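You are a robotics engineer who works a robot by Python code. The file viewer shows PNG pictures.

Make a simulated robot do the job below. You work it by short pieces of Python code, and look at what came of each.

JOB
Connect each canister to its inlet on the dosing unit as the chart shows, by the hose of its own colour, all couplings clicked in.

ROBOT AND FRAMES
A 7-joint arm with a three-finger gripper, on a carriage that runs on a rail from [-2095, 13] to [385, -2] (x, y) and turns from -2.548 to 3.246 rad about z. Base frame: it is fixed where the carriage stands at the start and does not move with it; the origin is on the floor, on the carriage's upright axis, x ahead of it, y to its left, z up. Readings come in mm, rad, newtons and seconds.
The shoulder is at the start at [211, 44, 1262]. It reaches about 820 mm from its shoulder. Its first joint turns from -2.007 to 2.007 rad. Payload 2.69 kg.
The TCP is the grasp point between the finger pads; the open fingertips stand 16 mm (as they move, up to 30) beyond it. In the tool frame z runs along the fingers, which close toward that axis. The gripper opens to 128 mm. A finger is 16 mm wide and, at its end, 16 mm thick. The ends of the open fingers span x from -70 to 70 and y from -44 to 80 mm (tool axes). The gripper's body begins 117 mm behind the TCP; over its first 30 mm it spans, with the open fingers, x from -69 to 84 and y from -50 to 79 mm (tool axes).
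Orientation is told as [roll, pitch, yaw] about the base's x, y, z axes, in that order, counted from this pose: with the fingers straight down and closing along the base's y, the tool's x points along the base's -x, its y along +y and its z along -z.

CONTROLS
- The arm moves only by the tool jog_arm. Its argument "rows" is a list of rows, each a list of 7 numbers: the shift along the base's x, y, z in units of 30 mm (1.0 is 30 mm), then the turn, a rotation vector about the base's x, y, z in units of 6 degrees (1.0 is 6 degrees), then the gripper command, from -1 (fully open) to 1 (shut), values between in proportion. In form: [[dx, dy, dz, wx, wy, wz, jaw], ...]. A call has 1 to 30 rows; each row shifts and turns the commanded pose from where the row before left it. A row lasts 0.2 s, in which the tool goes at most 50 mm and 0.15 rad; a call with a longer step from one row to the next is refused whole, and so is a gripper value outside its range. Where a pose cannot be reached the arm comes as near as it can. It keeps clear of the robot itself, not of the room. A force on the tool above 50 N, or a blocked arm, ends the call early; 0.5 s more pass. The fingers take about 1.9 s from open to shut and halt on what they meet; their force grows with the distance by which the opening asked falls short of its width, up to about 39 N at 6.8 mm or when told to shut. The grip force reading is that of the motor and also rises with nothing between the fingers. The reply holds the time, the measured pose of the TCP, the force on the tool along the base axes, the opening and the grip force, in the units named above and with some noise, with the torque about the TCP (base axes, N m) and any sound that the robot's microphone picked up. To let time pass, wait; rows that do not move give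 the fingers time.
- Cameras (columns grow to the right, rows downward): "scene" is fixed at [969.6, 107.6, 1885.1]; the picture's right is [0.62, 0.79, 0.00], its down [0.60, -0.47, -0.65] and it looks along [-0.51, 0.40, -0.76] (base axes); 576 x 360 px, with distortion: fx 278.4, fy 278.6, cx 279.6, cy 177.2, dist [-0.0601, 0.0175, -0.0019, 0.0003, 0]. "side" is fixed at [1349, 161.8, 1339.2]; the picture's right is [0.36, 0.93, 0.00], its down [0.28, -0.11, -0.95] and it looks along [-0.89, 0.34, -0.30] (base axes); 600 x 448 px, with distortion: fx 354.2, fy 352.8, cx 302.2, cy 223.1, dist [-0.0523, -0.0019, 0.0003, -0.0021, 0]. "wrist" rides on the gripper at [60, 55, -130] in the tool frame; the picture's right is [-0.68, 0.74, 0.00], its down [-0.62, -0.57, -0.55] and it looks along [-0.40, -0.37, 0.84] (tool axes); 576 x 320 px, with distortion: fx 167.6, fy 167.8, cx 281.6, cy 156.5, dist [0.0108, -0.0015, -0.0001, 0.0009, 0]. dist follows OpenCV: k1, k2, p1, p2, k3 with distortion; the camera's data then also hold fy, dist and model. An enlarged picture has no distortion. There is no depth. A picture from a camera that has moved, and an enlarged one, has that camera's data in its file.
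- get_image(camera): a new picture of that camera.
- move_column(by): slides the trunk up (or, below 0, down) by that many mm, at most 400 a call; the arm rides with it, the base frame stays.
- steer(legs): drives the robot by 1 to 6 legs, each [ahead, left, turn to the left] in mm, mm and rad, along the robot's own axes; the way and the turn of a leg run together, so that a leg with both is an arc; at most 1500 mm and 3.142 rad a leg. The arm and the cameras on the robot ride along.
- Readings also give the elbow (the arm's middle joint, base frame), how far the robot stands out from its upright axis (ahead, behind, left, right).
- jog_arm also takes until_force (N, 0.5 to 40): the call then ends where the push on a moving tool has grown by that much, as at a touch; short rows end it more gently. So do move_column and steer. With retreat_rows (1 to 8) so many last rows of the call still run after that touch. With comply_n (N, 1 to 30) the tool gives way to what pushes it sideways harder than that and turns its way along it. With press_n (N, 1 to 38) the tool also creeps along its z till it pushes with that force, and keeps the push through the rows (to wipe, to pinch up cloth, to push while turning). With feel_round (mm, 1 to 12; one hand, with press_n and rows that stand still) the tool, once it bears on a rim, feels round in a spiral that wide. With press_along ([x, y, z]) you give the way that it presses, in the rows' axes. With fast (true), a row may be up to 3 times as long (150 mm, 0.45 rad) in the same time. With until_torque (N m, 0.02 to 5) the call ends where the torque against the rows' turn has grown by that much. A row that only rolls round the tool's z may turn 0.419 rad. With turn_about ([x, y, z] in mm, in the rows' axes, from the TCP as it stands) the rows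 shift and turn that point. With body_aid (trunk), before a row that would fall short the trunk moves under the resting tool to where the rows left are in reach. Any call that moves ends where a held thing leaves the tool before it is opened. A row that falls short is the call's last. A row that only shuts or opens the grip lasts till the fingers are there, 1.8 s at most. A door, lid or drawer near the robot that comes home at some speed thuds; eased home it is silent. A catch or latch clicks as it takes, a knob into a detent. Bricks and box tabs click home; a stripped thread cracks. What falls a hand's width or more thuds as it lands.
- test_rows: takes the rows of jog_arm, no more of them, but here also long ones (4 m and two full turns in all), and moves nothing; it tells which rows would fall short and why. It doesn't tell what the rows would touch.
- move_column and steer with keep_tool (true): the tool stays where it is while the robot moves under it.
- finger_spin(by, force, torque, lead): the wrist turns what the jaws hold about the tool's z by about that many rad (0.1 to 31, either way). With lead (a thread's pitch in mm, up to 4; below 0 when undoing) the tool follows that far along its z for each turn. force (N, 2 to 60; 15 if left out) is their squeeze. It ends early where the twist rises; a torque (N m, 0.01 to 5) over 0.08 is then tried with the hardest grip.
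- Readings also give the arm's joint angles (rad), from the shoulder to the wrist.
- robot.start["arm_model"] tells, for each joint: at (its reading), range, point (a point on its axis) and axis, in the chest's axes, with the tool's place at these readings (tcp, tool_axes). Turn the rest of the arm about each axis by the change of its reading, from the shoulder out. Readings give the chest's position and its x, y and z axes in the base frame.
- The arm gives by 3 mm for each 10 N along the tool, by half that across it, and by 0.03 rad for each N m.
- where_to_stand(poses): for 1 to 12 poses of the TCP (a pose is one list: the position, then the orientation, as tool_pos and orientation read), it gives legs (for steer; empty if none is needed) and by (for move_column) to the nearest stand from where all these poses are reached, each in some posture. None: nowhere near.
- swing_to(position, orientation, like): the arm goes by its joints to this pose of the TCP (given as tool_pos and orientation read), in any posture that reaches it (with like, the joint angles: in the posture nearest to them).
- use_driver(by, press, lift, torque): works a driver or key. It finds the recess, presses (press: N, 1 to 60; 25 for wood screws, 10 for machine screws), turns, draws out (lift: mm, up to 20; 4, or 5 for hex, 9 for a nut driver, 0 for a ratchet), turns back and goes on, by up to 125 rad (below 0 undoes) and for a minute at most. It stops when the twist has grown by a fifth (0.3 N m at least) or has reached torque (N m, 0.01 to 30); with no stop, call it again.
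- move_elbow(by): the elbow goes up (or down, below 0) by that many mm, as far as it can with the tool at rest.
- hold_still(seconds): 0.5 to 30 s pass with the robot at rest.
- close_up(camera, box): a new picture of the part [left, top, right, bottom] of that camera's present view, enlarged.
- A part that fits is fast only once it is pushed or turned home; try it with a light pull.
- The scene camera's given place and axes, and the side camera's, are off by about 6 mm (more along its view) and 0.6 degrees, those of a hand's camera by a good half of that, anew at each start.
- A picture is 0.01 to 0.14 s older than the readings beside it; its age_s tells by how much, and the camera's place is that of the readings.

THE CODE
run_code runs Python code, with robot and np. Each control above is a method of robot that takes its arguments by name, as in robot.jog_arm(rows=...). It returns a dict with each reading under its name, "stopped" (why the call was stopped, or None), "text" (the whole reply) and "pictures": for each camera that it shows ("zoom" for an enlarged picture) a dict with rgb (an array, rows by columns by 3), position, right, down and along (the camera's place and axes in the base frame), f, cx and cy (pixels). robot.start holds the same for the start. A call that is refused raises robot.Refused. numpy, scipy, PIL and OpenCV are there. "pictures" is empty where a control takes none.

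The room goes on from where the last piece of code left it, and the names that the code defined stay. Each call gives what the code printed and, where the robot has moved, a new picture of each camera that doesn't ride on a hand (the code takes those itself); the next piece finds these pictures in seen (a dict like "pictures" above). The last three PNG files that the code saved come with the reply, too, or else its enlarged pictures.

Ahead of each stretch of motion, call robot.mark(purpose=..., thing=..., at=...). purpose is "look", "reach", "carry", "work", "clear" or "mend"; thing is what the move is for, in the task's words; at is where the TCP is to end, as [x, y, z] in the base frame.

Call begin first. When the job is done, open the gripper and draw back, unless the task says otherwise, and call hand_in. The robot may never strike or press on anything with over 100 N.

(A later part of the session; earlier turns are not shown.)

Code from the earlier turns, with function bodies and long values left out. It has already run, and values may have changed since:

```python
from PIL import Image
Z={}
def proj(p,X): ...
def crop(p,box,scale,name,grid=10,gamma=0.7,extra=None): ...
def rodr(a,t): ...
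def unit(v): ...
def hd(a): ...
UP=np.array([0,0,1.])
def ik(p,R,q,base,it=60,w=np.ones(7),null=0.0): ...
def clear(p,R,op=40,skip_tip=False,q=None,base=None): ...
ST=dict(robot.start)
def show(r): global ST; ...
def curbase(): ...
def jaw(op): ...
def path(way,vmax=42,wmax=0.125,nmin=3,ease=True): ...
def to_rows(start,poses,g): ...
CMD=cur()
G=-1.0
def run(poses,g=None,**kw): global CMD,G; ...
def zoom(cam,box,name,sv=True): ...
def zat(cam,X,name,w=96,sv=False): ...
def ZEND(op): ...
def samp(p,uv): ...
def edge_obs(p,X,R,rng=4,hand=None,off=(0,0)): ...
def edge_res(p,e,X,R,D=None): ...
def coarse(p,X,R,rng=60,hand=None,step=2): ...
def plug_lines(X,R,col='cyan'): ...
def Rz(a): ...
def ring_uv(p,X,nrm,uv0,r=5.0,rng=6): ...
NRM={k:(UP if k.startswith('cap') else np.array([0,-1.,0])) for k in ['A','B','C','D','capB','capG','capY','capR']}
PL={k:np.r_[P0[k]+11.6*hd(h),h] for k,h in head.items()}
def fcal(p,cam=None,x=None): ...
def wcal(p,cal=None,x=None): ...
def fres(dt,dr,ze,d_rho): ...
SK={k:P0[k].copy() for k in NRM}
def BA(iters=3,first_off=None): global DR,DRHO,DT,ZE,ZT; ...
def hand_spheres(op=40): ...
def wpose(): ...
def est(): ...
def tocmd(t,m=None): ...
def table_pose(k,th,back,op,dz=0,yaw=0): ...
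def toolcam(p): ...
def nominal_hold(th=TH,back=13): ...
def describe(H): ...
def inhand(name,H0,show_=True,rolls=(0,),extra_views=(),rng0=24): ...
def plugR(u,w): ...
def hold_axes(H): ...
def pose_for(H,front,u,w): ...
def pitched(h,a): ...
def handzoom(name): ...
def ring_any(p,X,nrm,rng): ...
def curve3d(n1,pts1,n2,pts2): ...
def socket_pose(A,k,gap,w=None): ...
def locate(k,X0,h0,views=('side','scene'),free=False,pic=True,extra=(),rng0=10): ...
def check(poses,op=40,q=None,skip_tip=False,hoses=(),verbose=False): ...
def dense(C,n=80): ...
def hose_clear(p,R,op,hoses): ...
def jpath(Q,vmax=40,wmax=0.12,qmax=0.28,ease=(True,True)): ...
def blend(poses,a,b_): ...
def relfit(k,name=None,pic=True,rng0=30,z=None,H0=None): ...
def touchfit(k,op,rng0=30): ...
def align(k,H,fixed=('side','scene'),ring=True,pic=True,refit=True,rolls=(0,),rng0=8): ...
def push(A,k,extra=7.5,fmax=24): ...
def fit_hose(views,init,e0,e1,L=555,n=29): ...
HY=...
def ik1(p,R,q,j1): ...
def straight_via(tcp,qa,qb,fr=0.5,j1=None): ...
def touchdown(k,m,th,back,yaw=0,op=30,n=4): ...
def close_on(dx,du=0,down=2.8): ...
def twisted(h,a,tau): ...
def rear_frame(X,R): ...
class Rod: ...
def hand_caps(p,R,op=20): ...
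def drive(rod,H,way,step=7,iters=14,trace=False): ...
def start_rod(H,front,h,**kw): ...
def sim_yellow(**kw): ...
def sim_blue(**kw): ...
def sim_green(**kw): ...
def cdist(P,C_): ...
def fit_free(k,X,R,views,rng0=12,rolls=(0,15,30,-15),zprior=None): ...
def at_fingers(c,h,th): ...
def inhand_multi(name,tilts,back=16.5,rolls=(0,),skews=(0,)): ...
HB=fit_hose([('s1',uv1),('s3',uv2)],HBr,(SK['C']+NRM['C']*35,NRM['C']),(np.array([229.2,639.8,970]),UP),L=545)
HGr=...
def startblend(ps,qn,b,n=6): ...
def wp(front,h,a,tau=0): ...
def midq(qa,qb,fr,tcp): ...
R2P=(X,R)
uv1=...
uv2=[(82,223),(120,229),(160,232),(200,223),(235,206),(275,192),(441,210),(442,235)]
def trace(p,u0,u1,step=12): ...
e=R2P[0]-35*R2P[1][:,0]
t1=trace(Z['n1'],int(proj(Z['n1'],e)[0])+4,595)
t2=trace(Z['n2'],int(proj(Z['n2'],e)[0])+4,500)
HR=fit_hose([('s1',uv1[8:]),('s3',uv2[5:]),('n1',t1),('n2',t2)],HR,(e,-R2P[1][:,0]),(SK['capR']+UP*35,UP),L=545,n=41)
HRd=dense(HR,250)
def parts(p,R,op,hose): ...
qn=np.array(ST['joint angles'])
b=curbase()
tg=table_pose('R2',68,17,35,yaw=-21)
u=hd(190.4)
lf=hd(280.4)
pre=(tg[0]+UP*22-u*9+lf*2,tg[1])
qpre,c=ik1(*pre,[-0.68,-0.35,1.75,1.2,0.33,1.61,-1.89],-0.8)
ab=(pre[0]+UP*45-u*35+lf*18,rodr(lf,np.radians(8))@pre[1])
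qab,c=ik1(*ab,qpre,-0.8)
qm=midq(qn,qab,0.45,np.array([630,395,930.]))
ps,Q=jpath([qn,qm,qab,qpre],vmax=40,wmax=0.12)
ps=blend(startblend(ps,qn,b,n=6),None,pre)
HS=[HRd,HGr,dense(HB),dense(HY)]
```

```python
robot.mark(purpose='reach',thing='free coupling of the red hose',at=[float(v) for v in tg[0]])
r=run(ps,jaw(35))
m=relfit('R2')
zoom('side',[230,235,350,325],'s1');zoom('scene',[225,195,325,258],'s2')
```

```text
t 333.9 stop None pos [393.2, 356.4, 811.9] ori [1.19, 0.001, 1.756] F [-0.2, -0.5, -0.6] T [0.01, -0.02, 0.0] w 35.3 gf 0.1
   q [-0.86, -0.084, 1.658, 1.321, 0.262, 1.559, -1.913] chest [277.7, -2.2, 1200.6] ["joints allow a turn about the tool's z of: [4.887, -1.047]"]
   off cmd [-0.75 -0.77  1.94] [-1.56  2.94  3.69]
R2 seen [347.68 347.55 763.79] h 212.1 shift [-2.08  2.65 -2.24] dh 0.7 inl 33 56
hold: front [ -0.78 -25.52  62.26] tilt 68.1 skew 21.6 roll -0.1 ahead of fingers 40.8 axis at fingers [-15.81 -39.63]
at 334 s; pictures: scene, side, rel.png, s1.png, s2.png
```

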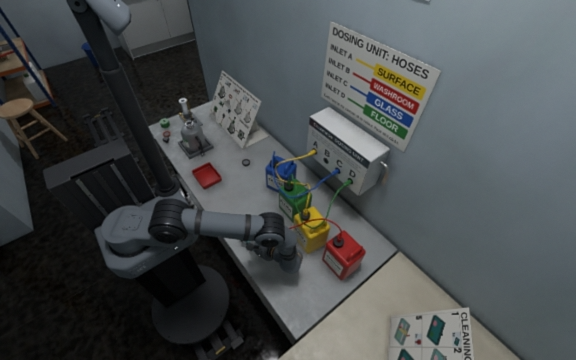

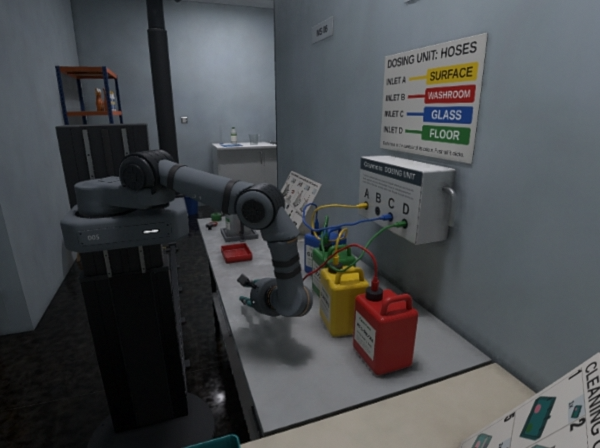

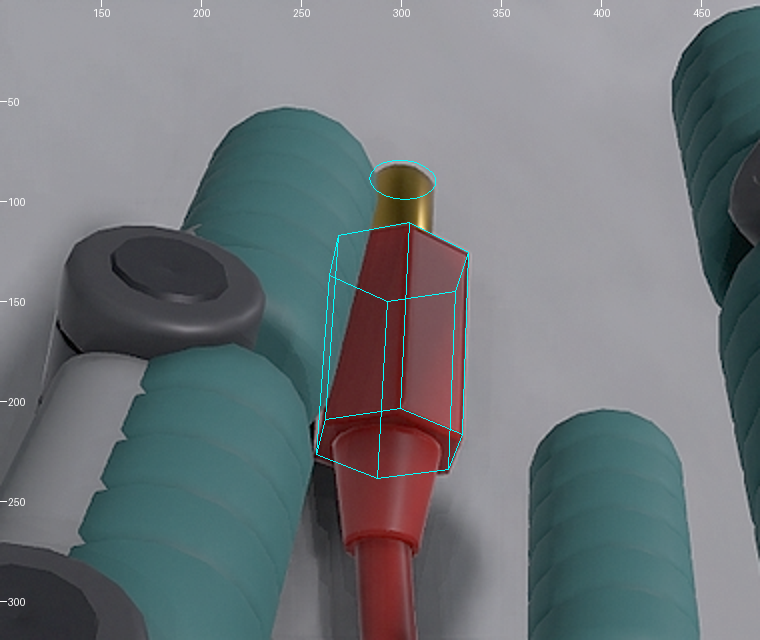

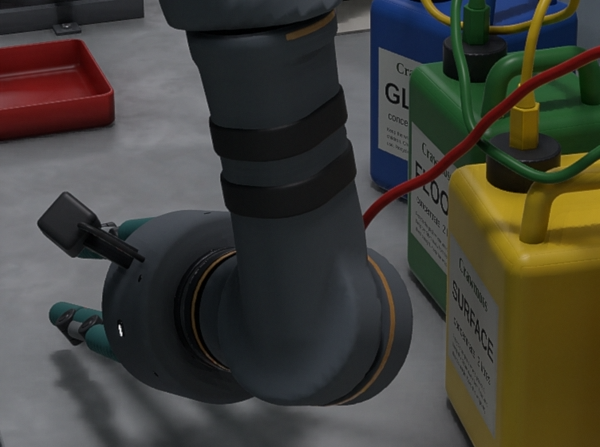

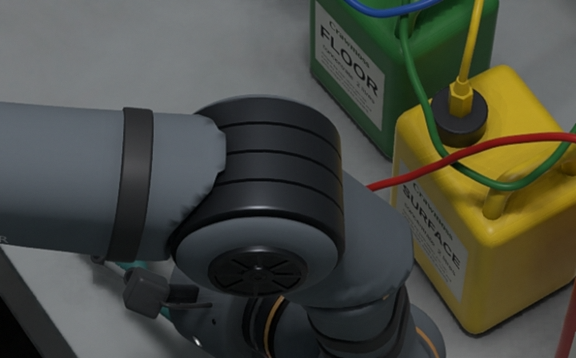

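```python
m=(m[0]-UP*1.5,m[1]);PL['R2'][3]=211.8
r=touchdown('R2',m,68,17.5,yaw=-21,op=35)
m=touchfit('R2',35)
```

```text
t 335.8 stop stopped in row 6: the force on the tool changed by as much as was asked; the commanded pose now lies on the row's line, as far along as the tool got pos [383.7, 362.9, 790.8] ori [1.18, -0.006, 1.761] F [-1.3, 0.9, 0.8] T [0.0, 0.0, 0.0] w 34.6 gf 0.0
   q [-0.885, -0.091, 1.731, 1.234, 0.283, 1.559, -1.906] chest [277.6, -2.2, 1200.6] ["joints allow a turn about the tool's z of: [4.887, -1.047]", "stopped in row 6: the force on the tool changed by as much as was asked; the commanded pose now lies on the row's line, as far along as the tool got"]
   off cmd [2.02 0.71 9.54] [ 4.98 -4.23  3.03]
tool height read - touch 0.9046801292847704
R2 [350.12 345.9  765.86] h 212.2 inl 35 66
hold: front [ 9.72 -7.28 40.88] tilt 67.5 skew 21.2 roll 0.4 ahead of fingers 16.0 axis at fingers [  3.94 -13.  ]
at 336 s; pictures: scene, side, rel.png
```

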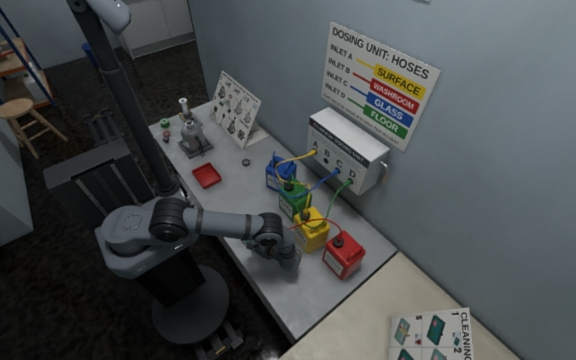

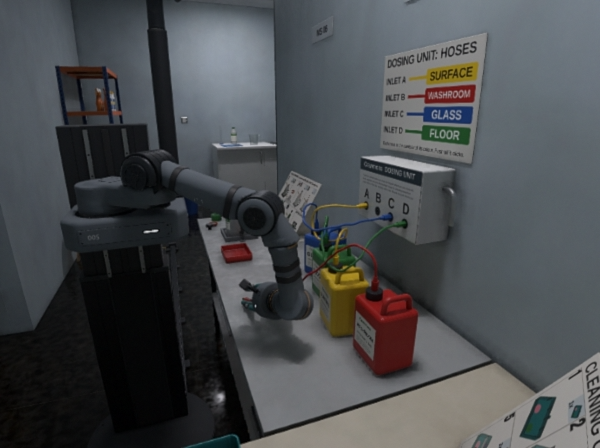

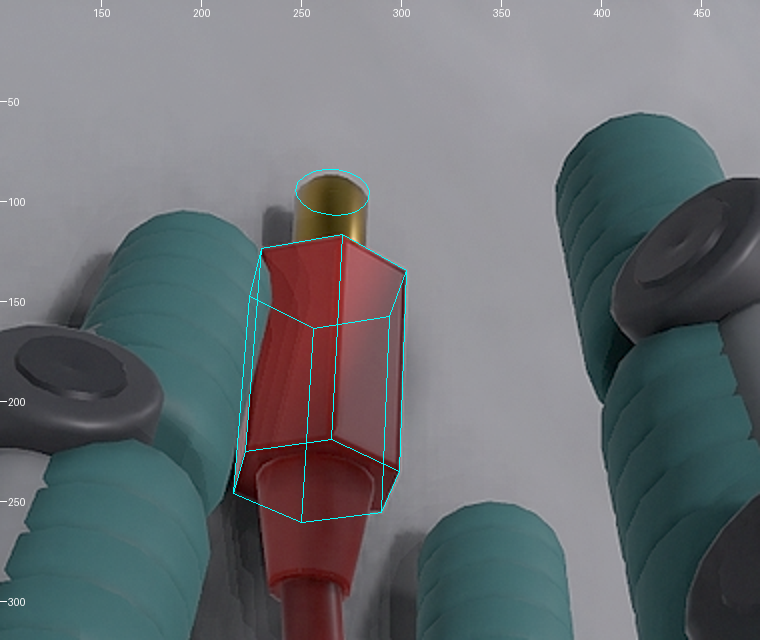

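```python
r=close_on(2.6,-0.6,2.6)
r2=robot.hold_still(seconds=0.5);show(r2)
zoom('wrist',[222,105,330,165],'hr',False)
H=inhand_multi('hr',(66,70,75),back=16,rolls=(0,-15,15,30),skews=(0,8))
```

```text
t 336.6 stop None pos [383.6, 359.8, 787.6] ori [1.182, -0.005, 1.759] F [0.2, 1.2, 0.3] T [0.0, 0.03, -0.05] w 19.3 gf 18.3
   q [-0.88, -0.089, 1.742, 1.223, 0.278, 1.56, -1.908] chest [277.7, -2.2, 1200.6] ["joints allow a turn about the tool's z of: [4.887, -1.047]"]
   off cmd [-1.18 -0.66 -0.58] [-1.36  1.78 -1.99]
t 337.2 stop None pos [383.5, 359.7, 787.5] ori [1.18, -0.005, 1.763] F [-0.6, -0.5, 0.9] T [0.01, -0.01, 0.01] w 18.9 gf 29.9
   q [-0.88, -0.089, 1.74, 1.227, 0.279, 1.557, -1.908] chest [277.6, -2.1, 1200.6] ['mean force: [0.48, 0.03, 0.62]']
inliers 44 of 57 sd [0.12 0.12 0.36 0.26 0.31 0.59]
hold: front [ 1.52 -2.8  43.42] tilt 68.6 skew 4.3 roll 22.1 ahead of fingers 17.6 axis at fingers [ 0.2 -9.2]
at 337 s; pictures: scene, side, s1.png
```

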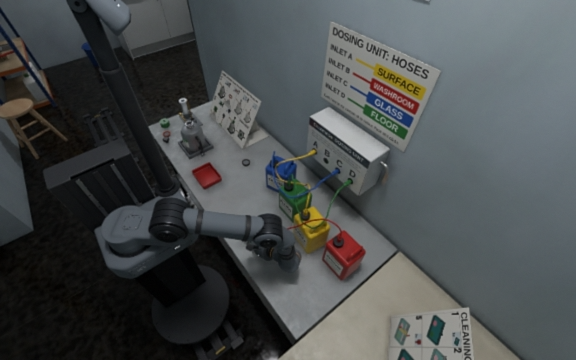

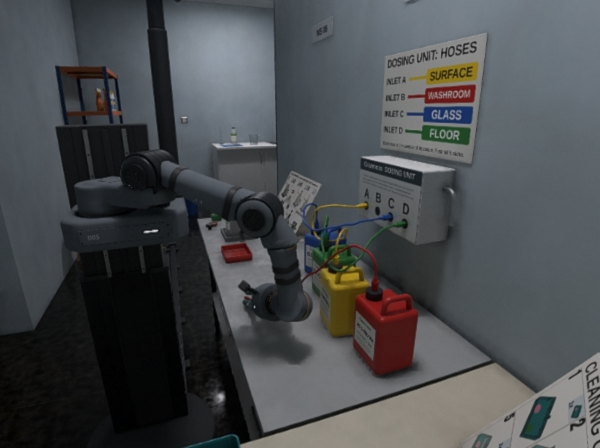

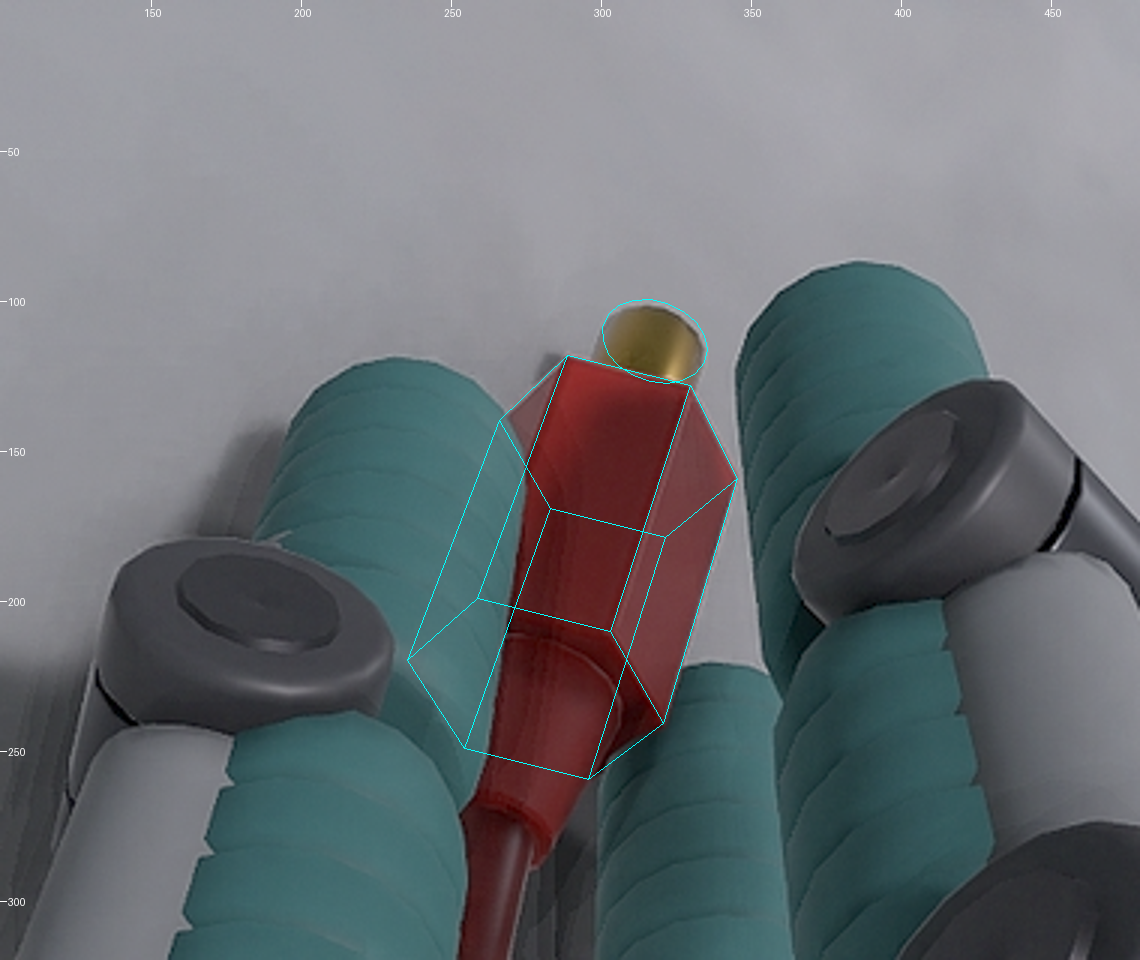

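```python
tB=pose_for(H,SK['B']+NRM['B']*29,-NRM['B'],UP)
way=[CMD,(CMD[0]+[7,0,45],CMD[1]),wp([366,385,935],184,10),wp([372,490,1075],150,14),wp([412,630,1092],110,9),pose_for(H,SK['B']+NRM['B']*52+UP*12+[-5,0,0],*pitched(93,2)),tB]
ps=path(way)
HS=[HGr,dense(HB),dense(HY)]
q=check(ps,19,hoses=HS)
cap=np.array([707,587,1000]);print([int(np.linalg.norm(p+R@(H[0]-35*H[1][:,0])-cap)) for p,R in ps])
AH=np.vstack(HS);print('tip to hoses',[int(np.linalg.norm(AH-(p+R@(H[0]+12*H[1][:,0])),axis=1).min()) for p,R in ps])
cl=[clear(p,R,19)[0][0] for p,R in ps];print(cl)
print(len(ps),robot.test_rows(rows=to_rows(CMD,ps,G)[:30])['text'])
```

```text
n 20 clear (19, 'table', 'tip') ikerr 0.0 margin 0.12 [-1.67  0.44  0.74  2.25  2.53  1.23 -1.87] hose [89, 73, 61, 69, 75, 65, 68, 56, 42, 44, 43, 42, 37, 44, 51, 54, 45, 38, 34, 25]
[450, 434, 412, 391, 373, 360, 350, 344, 341, 337, 331, 324, 316, 309, 303, 298, 293, 288, 288, 289]
tip to hoses [294, 272, 240, 206, 173, 140, 109, 85, 69, 57, 47, 49, 63, 72, 74, 73, 68, 64, 67, 72]
[19, 47, 67, 80, 97, 126, 144, 148, 155, 157, 151, 145, 141, 139, 139, 121, 96, 69, 46, 34]
20 every row is in reach
at 339 s; pictures: scene, side
```

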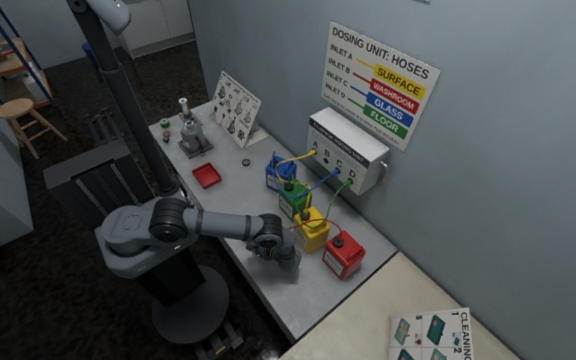

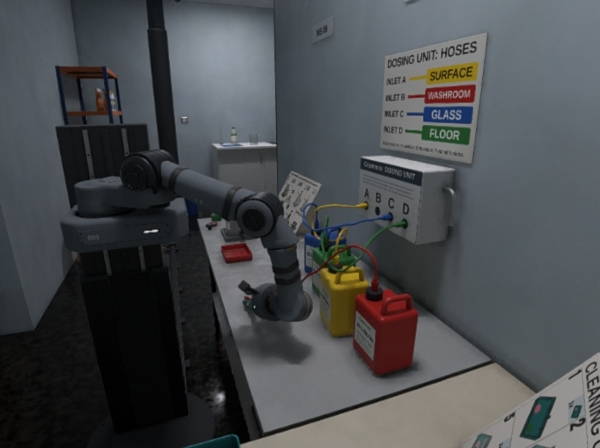

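```python
robot.mark(purpose='carry',thing='red hose coupling to inlet B',at=[float(v) for v in tB[0]-NRM['B']*29])
r=run(ps)
zoom('side',[290,185,430,290],'s1',True)
A_=align('B',H,rolls=(0,-10,10))
```

```text
t 343.8 stop None pos [438.1, 686.9, 1062.3] ori [1.2, 0.003, -0.083] F [-0.5, 0.2, -0.1] T [0.0, -0.01, 0.01] w 18.2 gf 29.4
   q [-1.649, 0.398, 0.738, 2.264, 2.538, 1.251, -1.876] chest [277.8, -2.0, 1200.6] ["joints allow a turn about the tool's z of: [4.887, -1.047]"]
   off cmd [-0.7   0.15 -0.26] [ 3.    2.76 -1.33]
inliers 36 of 53 sd [0.13 0.13 0.37 0.31 0.37 0.65]
hold: front [ 1.36 -2.8  43.44] tilt 68.4 skew 3.9 roll 25.6 ahead of fingers 17.6 axis at fingers [ 0.17 -9.26]
wrist ring off [2.2 1.4] 4.8 2.73
hold: front [ 1.38 -2.77 43.42] tilt 68.2 skew 4.1 roll 25.5 ahead of fingers 17.6 axis at fingers [ 0.13 -9.31]
tool [ 438.5   683.94 1062.07] vs read [ 1.6  -4.03 -0.11] socket shift [ 0.3  -0.02  0.11] | tip-socket [ -0.65 -19.73  -0.33] front-socket [ -0.76 -31.73  -0.46] axis [  0.9 100.    1. ] n 49 [47, 49] | top finger behind front 3.7
at 345 s; pictures: scene, side, s1.png, al.png
```

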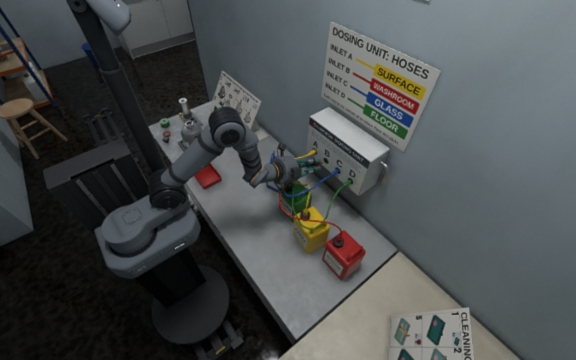

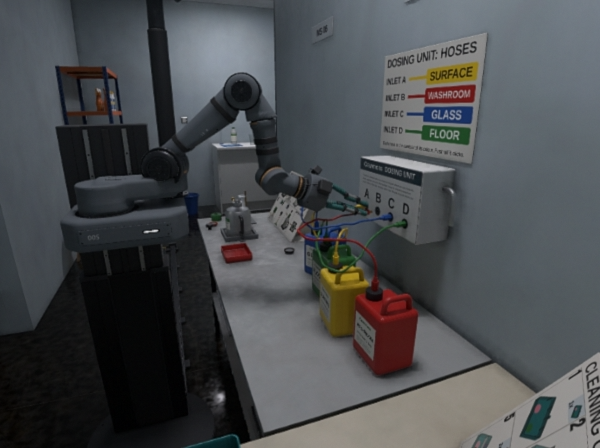

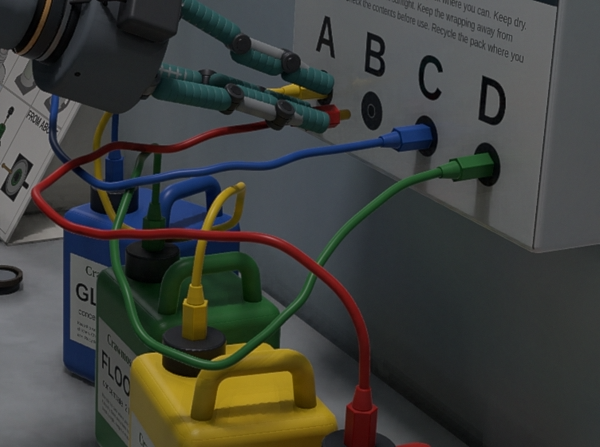

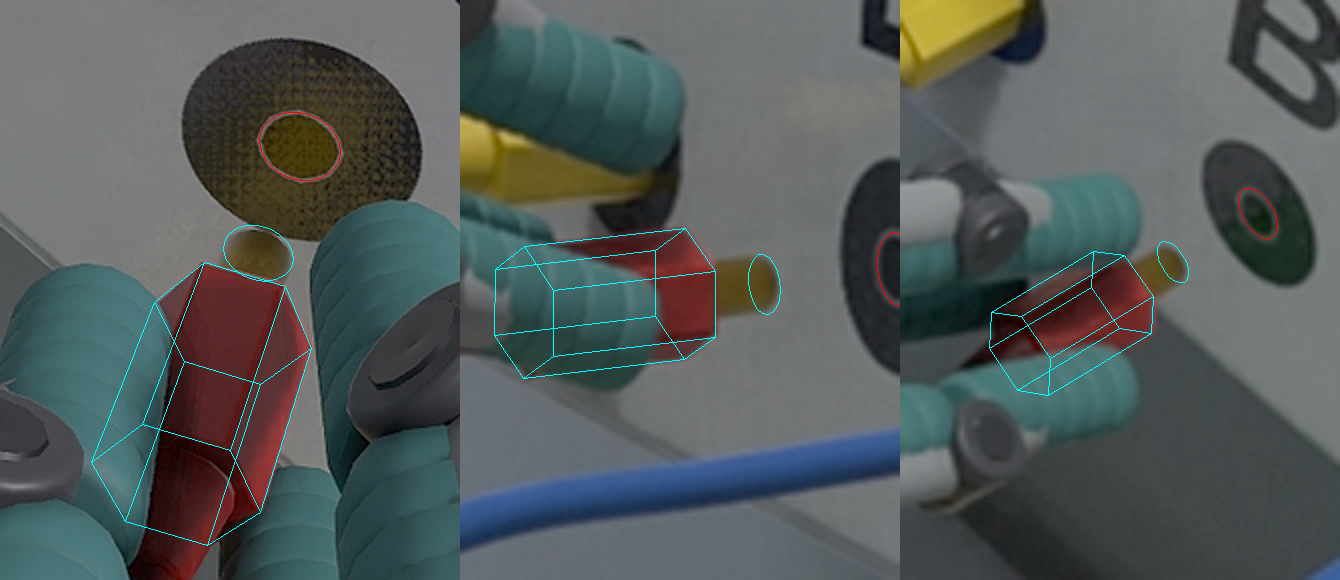

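```python
t=socket_pose(A_,'B',14.5)
r=run(path([CMD,t],vmax=7,nmin=3))
A_=align('B',A_['H'])
```

```text
t 348.6 stop None pos [437.9, 702.8, 1063.4] ori [1.187, 0.0, -0.08] F [-0.8, 0.5, -0.5] T [-0.01, -0.03, 0.0] w 18.2 gf 29.0
   q [-1.644, 0.375, 0.744, 2.183, 2.58, 1.148, -1.827] chest [277.5, -2.1, 1200.6] ["joints allow a turn about the tool's z of: [4.887, -1.222]"]
   off cmd [-1.67 -1.37 -0.02] [ 0.05  0.77 -1.02]
inliers 40 of 54 sd [0.13 0.13 0.39 0.31 0.35 0.63]
hold: front [ 1.42 -2.55 43.43] tilt 67.9 skew 3.9 roll 25.7 ahead of fingers 17.7 axis at fingers [ 0.21 -9.18]
wrist ring off [4.  1.6] 4.7 2.16
hold: front [ 1.45 -2.5  43.33] tilt 67.6 skew 4.1 roll 25.6 ahead of fingers 17.6 axis at fingers [ 0.19 -9.19]
tool [ 440.25  701.96 1062.44] vs read [ 3.04 -2.51 -0.44] socket shift [0.63 0.   0.19] | tip-socket [ 0.78 -1.98 -0.36] front-socket [  0.66 -13.98  -0.44] axis [  1.  100.    0.6] n 49 [45, 49] | top finger behind front 3.4
at 349 s; pictures: scene, side, al.png
```

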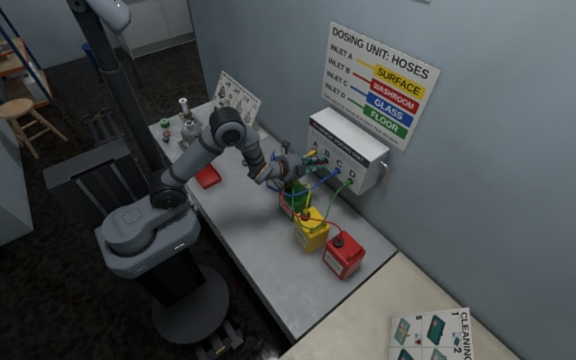

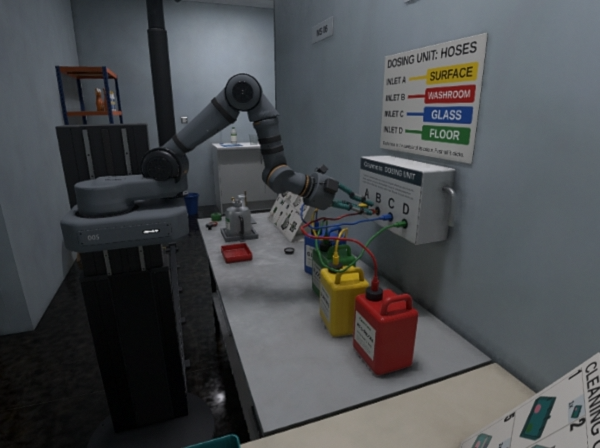

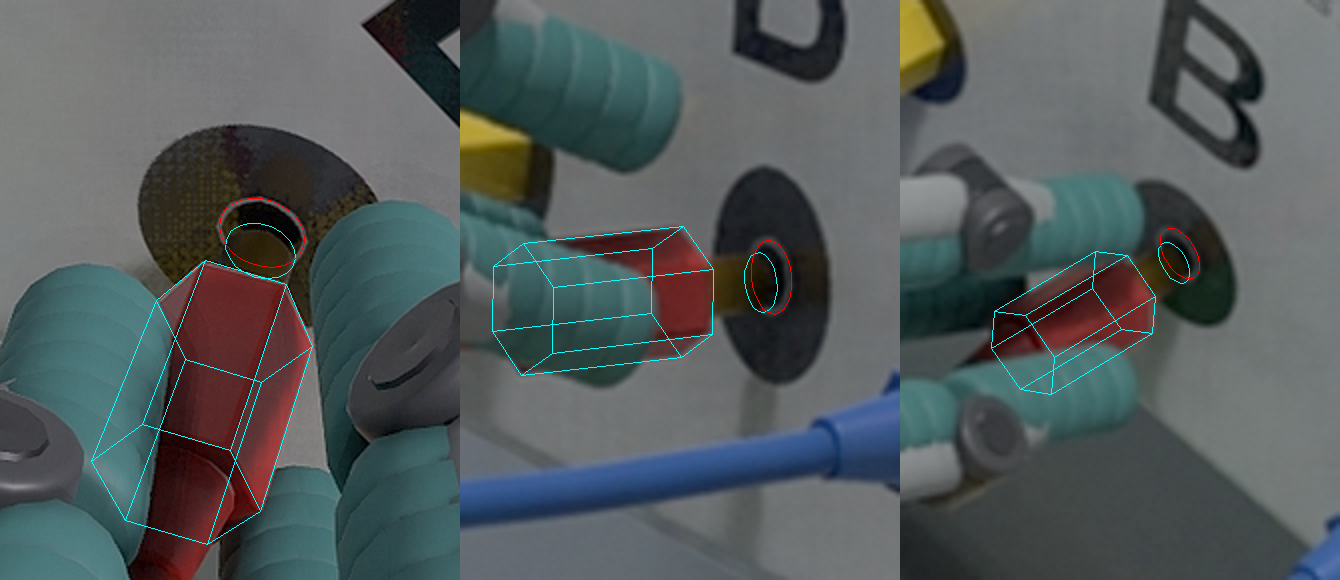

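```python
seat=socket_pose(A_,'B',0)
robot.mark(purpose='work',thing='red hose coupling into inlet B',at=[float(v) for v in seat[0]])
r=push(A_,'B')
if 'snap' in r['text']:
    c=CMD
    r=run([(c[0]+NRM['B']*d,c[1]) for d in (4,7.5,9.5,10.8)])
zat('side',SK['B'],'cB_',w=70,sv=True)
zoom('wrist',[222,97,330,157],'wB',True)
```

```text
t 350.9 stop None pos [438.8, 710.7, 1064.1] ori [1.184, 0.0, -0.079] F [-0.6, -3.3, 0.4] T [-0.09, -0.01, 0.02] w 18.2 gf 28.9
   q [-1.644, 0.367, 0.749, 2.152, 2.592, 1.112, -1.808] chest [278.2, -3.1, 1201.2] ["joints allow a turn about the tool's z of: [4.887, -1.222]"]
   off cmd [-0.2  -1.17 -0.  ] [ 3.32  0.97 -3.43]
t 353.1 stop None pos [437.7, 718.5, 1063.8] ori [1.176, 0.001, -0.076] F [-2.3, -11.8, 1.4] T [-0.19, 0.02, 0.04] w 18.2 gf 29.3
   q [-1.639, 0.353, 0.759, 2.103, 2.609, 1.054, -1.78] chest [277.8, -3.7, 1201.4] ["joints allow a turn about the tool's z of: [4.712, -1.222]", 'heard: snap']
   off cmd [-1.39 -7.27 -0.3 ] [-4.59  2.58 -0.43]
t 354.0 stop None pos [437.6, 718.1, 1063.4] ori [1.19, 0.002, -0.076] F [-0.7, 6.6, -0.8] T [0.11, 0.0, 0.03] w 18.2 gf 29.1
   q [-1.642, 0.36, 0.761, 2.124, 2.599, 1.1, -1.801] chest [277.7, -1.6, 1200.9] ["joints allow a turn about the tool's z of: [4.712, -1.222]"]
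   off cmd [-1.42  3.13 -0.7 ] [ 9.45  2.52 -0.44]
at 355 s; pictures: scene, side, cB_.png, wB.png
```

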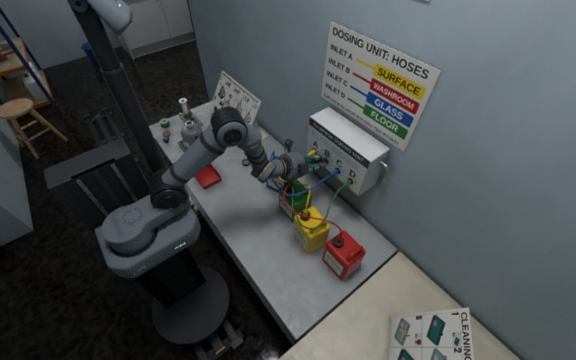

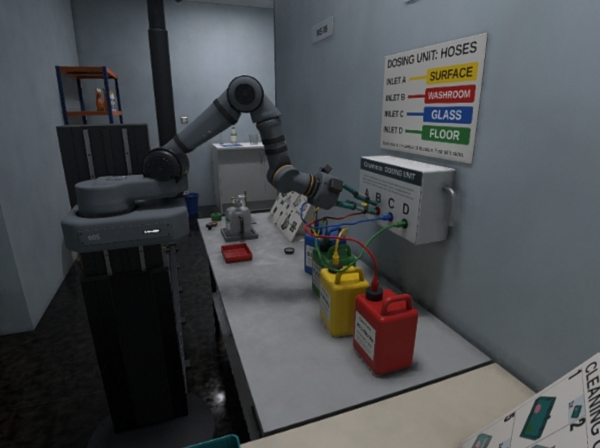

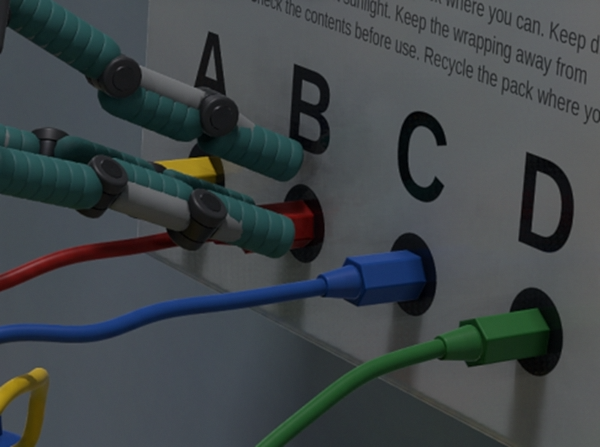

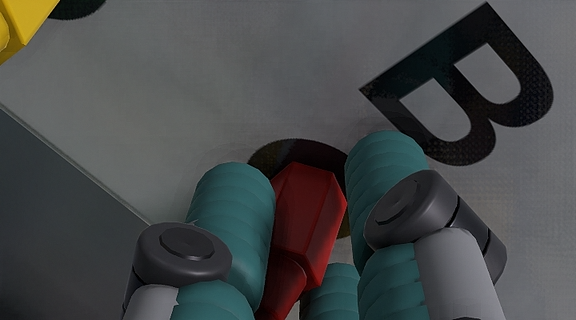

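```python
c0=CMD
ret=(c0[0]-c0[1][:,2]*48+UP*12,c0[1])
end=(np.array([440,615,1185.]),rodr([1,0,0],np.radians(-16))@c0[1])
ps=path([c0,ret,end],vmax=30,wmax=0.1)
HRn=dense(np.array([[441,720,1044],[441,660,1040],[443,590,1035],[450,530,1030],[480,490,1010],[550,505,1005],[620,545,1025],[690,580,1020],[707,587,970]],float),80)
HS=[HRn,HGr,dense(HB),dense(HY)]
ops=[30 if (p-c0[0])[2]<55 else 128 for p,R in ps]
q=check(ps,30,hoses=HS);print(ops,[round(hose_clear(p,R,o,HS)) for (p,R),o in zip(ps,ops)],[clear(p,R,o)[0][0] for (p,R),o in zip(ps,ops)])
g=[jaw(o) for o in ops]
tr=robot.test_rows(rows=to_rows(CMD,ps,g))['text'];print(tr)
if tr.startswith('every'):
    robot.mark(purpose='clear',thing='red hose coupling in inlet B',at=[float(v) for v in end[0]])
    r=run([c0],jaw(30))
    r=run(ps,g)
```

```text
n 8 clear (12, 'unit', 'tip') ikerr 0.0 margin 0.18 [-1.28 -0.14  0.06  2.23  2.34  0.08 -0.88] hose [8, 9, 19, 32, 46, 63, 73, 78]
[30, 30, 30, 30, 128, 128, 128, 128] [8, 9, 19, 32, 29, 46, 59, 66] [12, 28, 48, 65, 56, 66, 74, 78]
every row is in reach
t 358.1 stop None pos [437.6, 718.2, 1063.5] ori [1.19, -0.002, -0.077] F [-0.3, 0.0, 0.0] T [0.0, 0.01, -0.01] w 29.5 gf 0.1
   q [-1.642, 0.36, 0.764, 2.119, 2.601, 1.098, -1.801] chest [278.5, -2.2, 1201.8] ['mean force: [0.13, -0.1, -0.41]', "joints allow a turn about the tool's z of: [4.712, -1.222]"]
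   off cmd [-1.42  3.23 -0.6 ] [ 9.15 -1.48 -1.42]
t 360.1 stop None pos [437.6, 612.1, 1184.9] ori [0.902, -0.022, -0.074] F [0.0, -0.5, -0.2] T [0.01, 0.01, 0.04] w 117.6 gf 0.1
   q [-1.306, -0.112, 0.049, 2.244, 2.347, 0.084, -0.888] chest [278.5, -2.3, 1201.8] ["joints allow a turn about the tool's z of: [4.363, -2.618]"]
   off cmd [-2.4 -2.9 -0.1] [-0.26  0.01 -1.69]
at 360 s; pictures: scene, side
```

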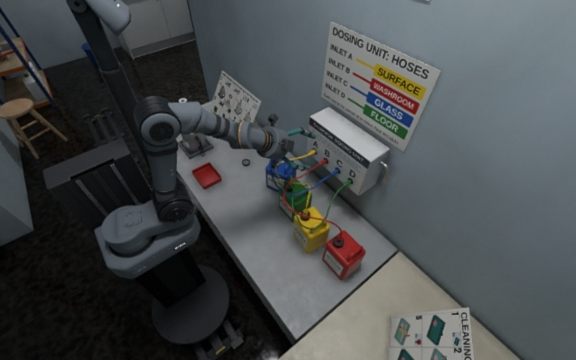

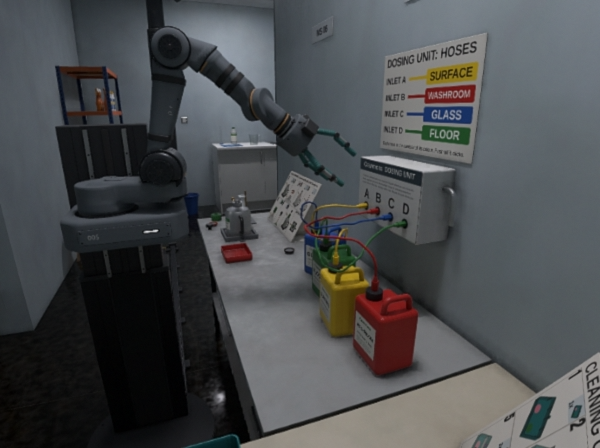

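```python
r=show(robot.hold_still(seconds=2))
ims=[]
for k in ('A','B','C','D','capB','capG','capY','capR'):
    v=zat('side',SK[k]+NRM[k]*12,'f'+k,w=100);uv=proj(v,SK[k]+NRM[k]*12).astype(int)
    n=NRM[k];a_=unit(np.cross(n,[1,0,0]));b_=np.cross(n,a_)
    circ=lambda d:np.array([SK[k]+n*d+8.8*(np.cos(t)*a_+np.sin(t)*b_) for t in np.linspace(0,2*np.pi,25)])
    ims.append(crop(v,(uv[0]-60,uv[1]-60,uv[0]+60,uv[1]+60),3,None,grid=0,extra=[(circ(0),'white'),(circ(24),'white')]))
S_=Image.new('RGB',(360*4,720))
for i,im in enumerate(ims): S_.paste(im,(360*(i%4),360*(i//4)))
S_.save('all8.png')
zoom('side',[270,30,520,400-182],'chart',False);zoom('side',[280,180,440,300],'fin',False)
S_=Image.new('RGB',(1200,448));S_.paste(Image.fromarray(Z['chart']['rgb']),(0,0));S_.paste(Image.fromarray(Z['fin']['rgb']),(600,0));S_.save('fin.png')
now={c:robot.get_image(camera=c)['pictures'][c]['rgb'] for c in ('side','scene')}
S_=Image.new('RGB',(1200,808))
for j,c in enumerate(('side','scene')):
    S_.paste(Image.fromarray(robot.start['pictures'][c]['rgb']),(0,448*j));S_.paste(Image.fromarray(now[c]),(600,448*j))
S_.save('cmp.png')
```

```text
t 362.1 stop None pos [435.8, 612.3, 1184.2] ori [0.903, -0.02, -0.072] F [-0.8, 0.6, -0.2] T [0.01, 0.0, -0.01] w 128.0 gf 0.1
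   q [-1.306, -0.11, 0.051, 2.244, 2.347, 0.089, -0.89] chest [278.5, -2.2, 1201.8] ['mean force: [-0.16, 0.0, 0.02]']
at 362 s; pictures: scene, side, all8.png, fin.png, cmp.png
```

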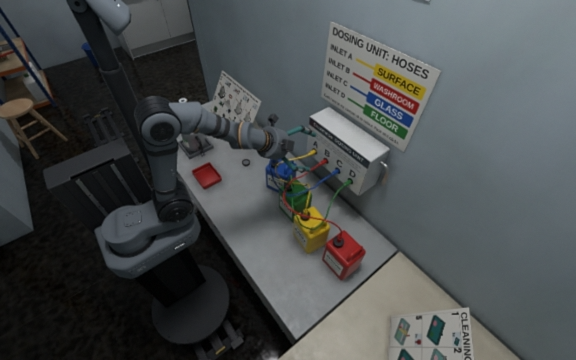

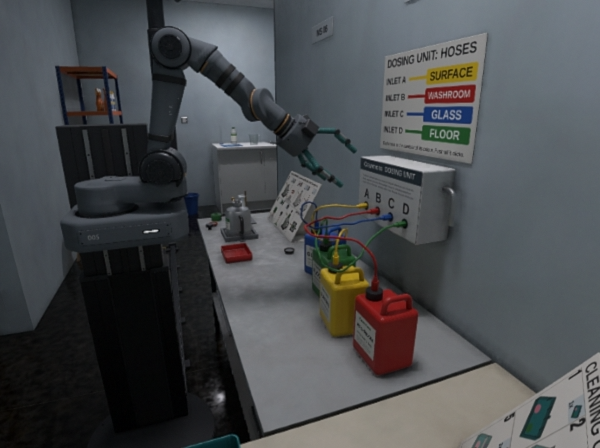

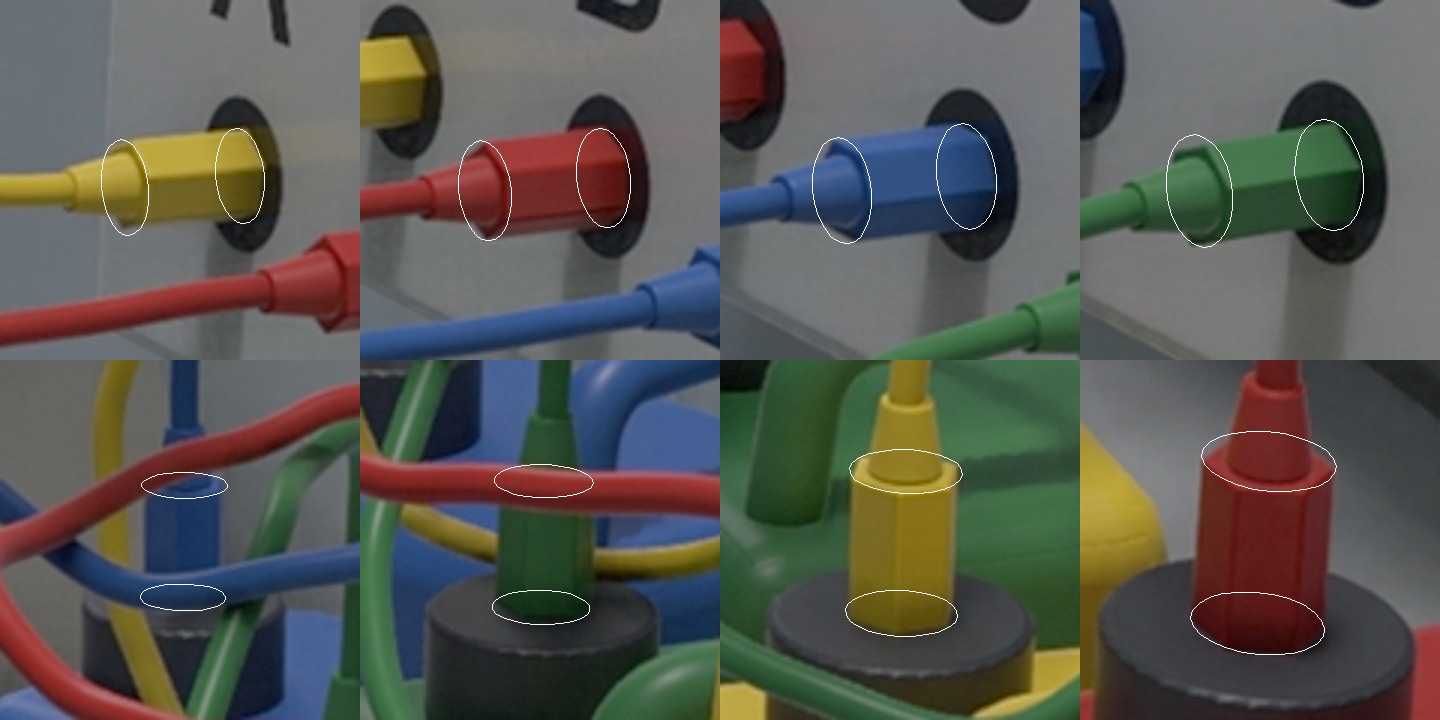

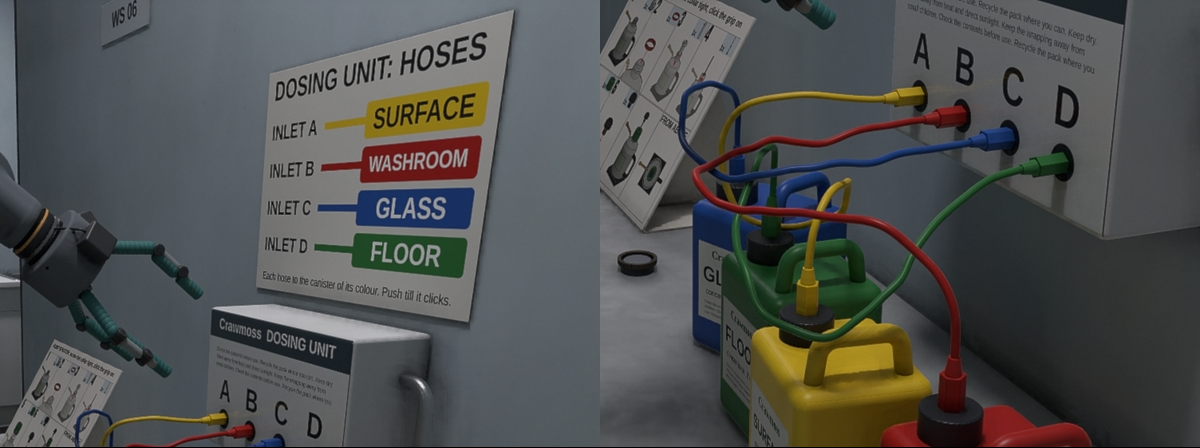

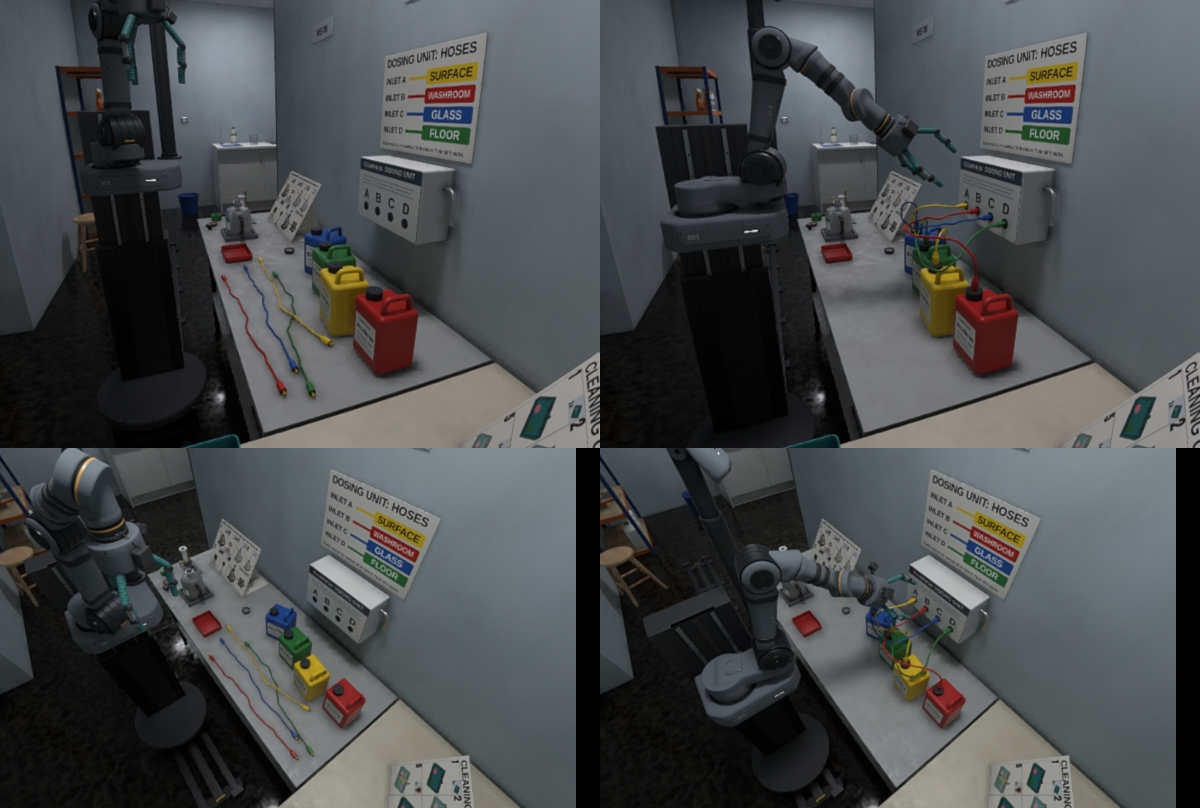

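Request:
hand_in()

```text
Handed in.
```

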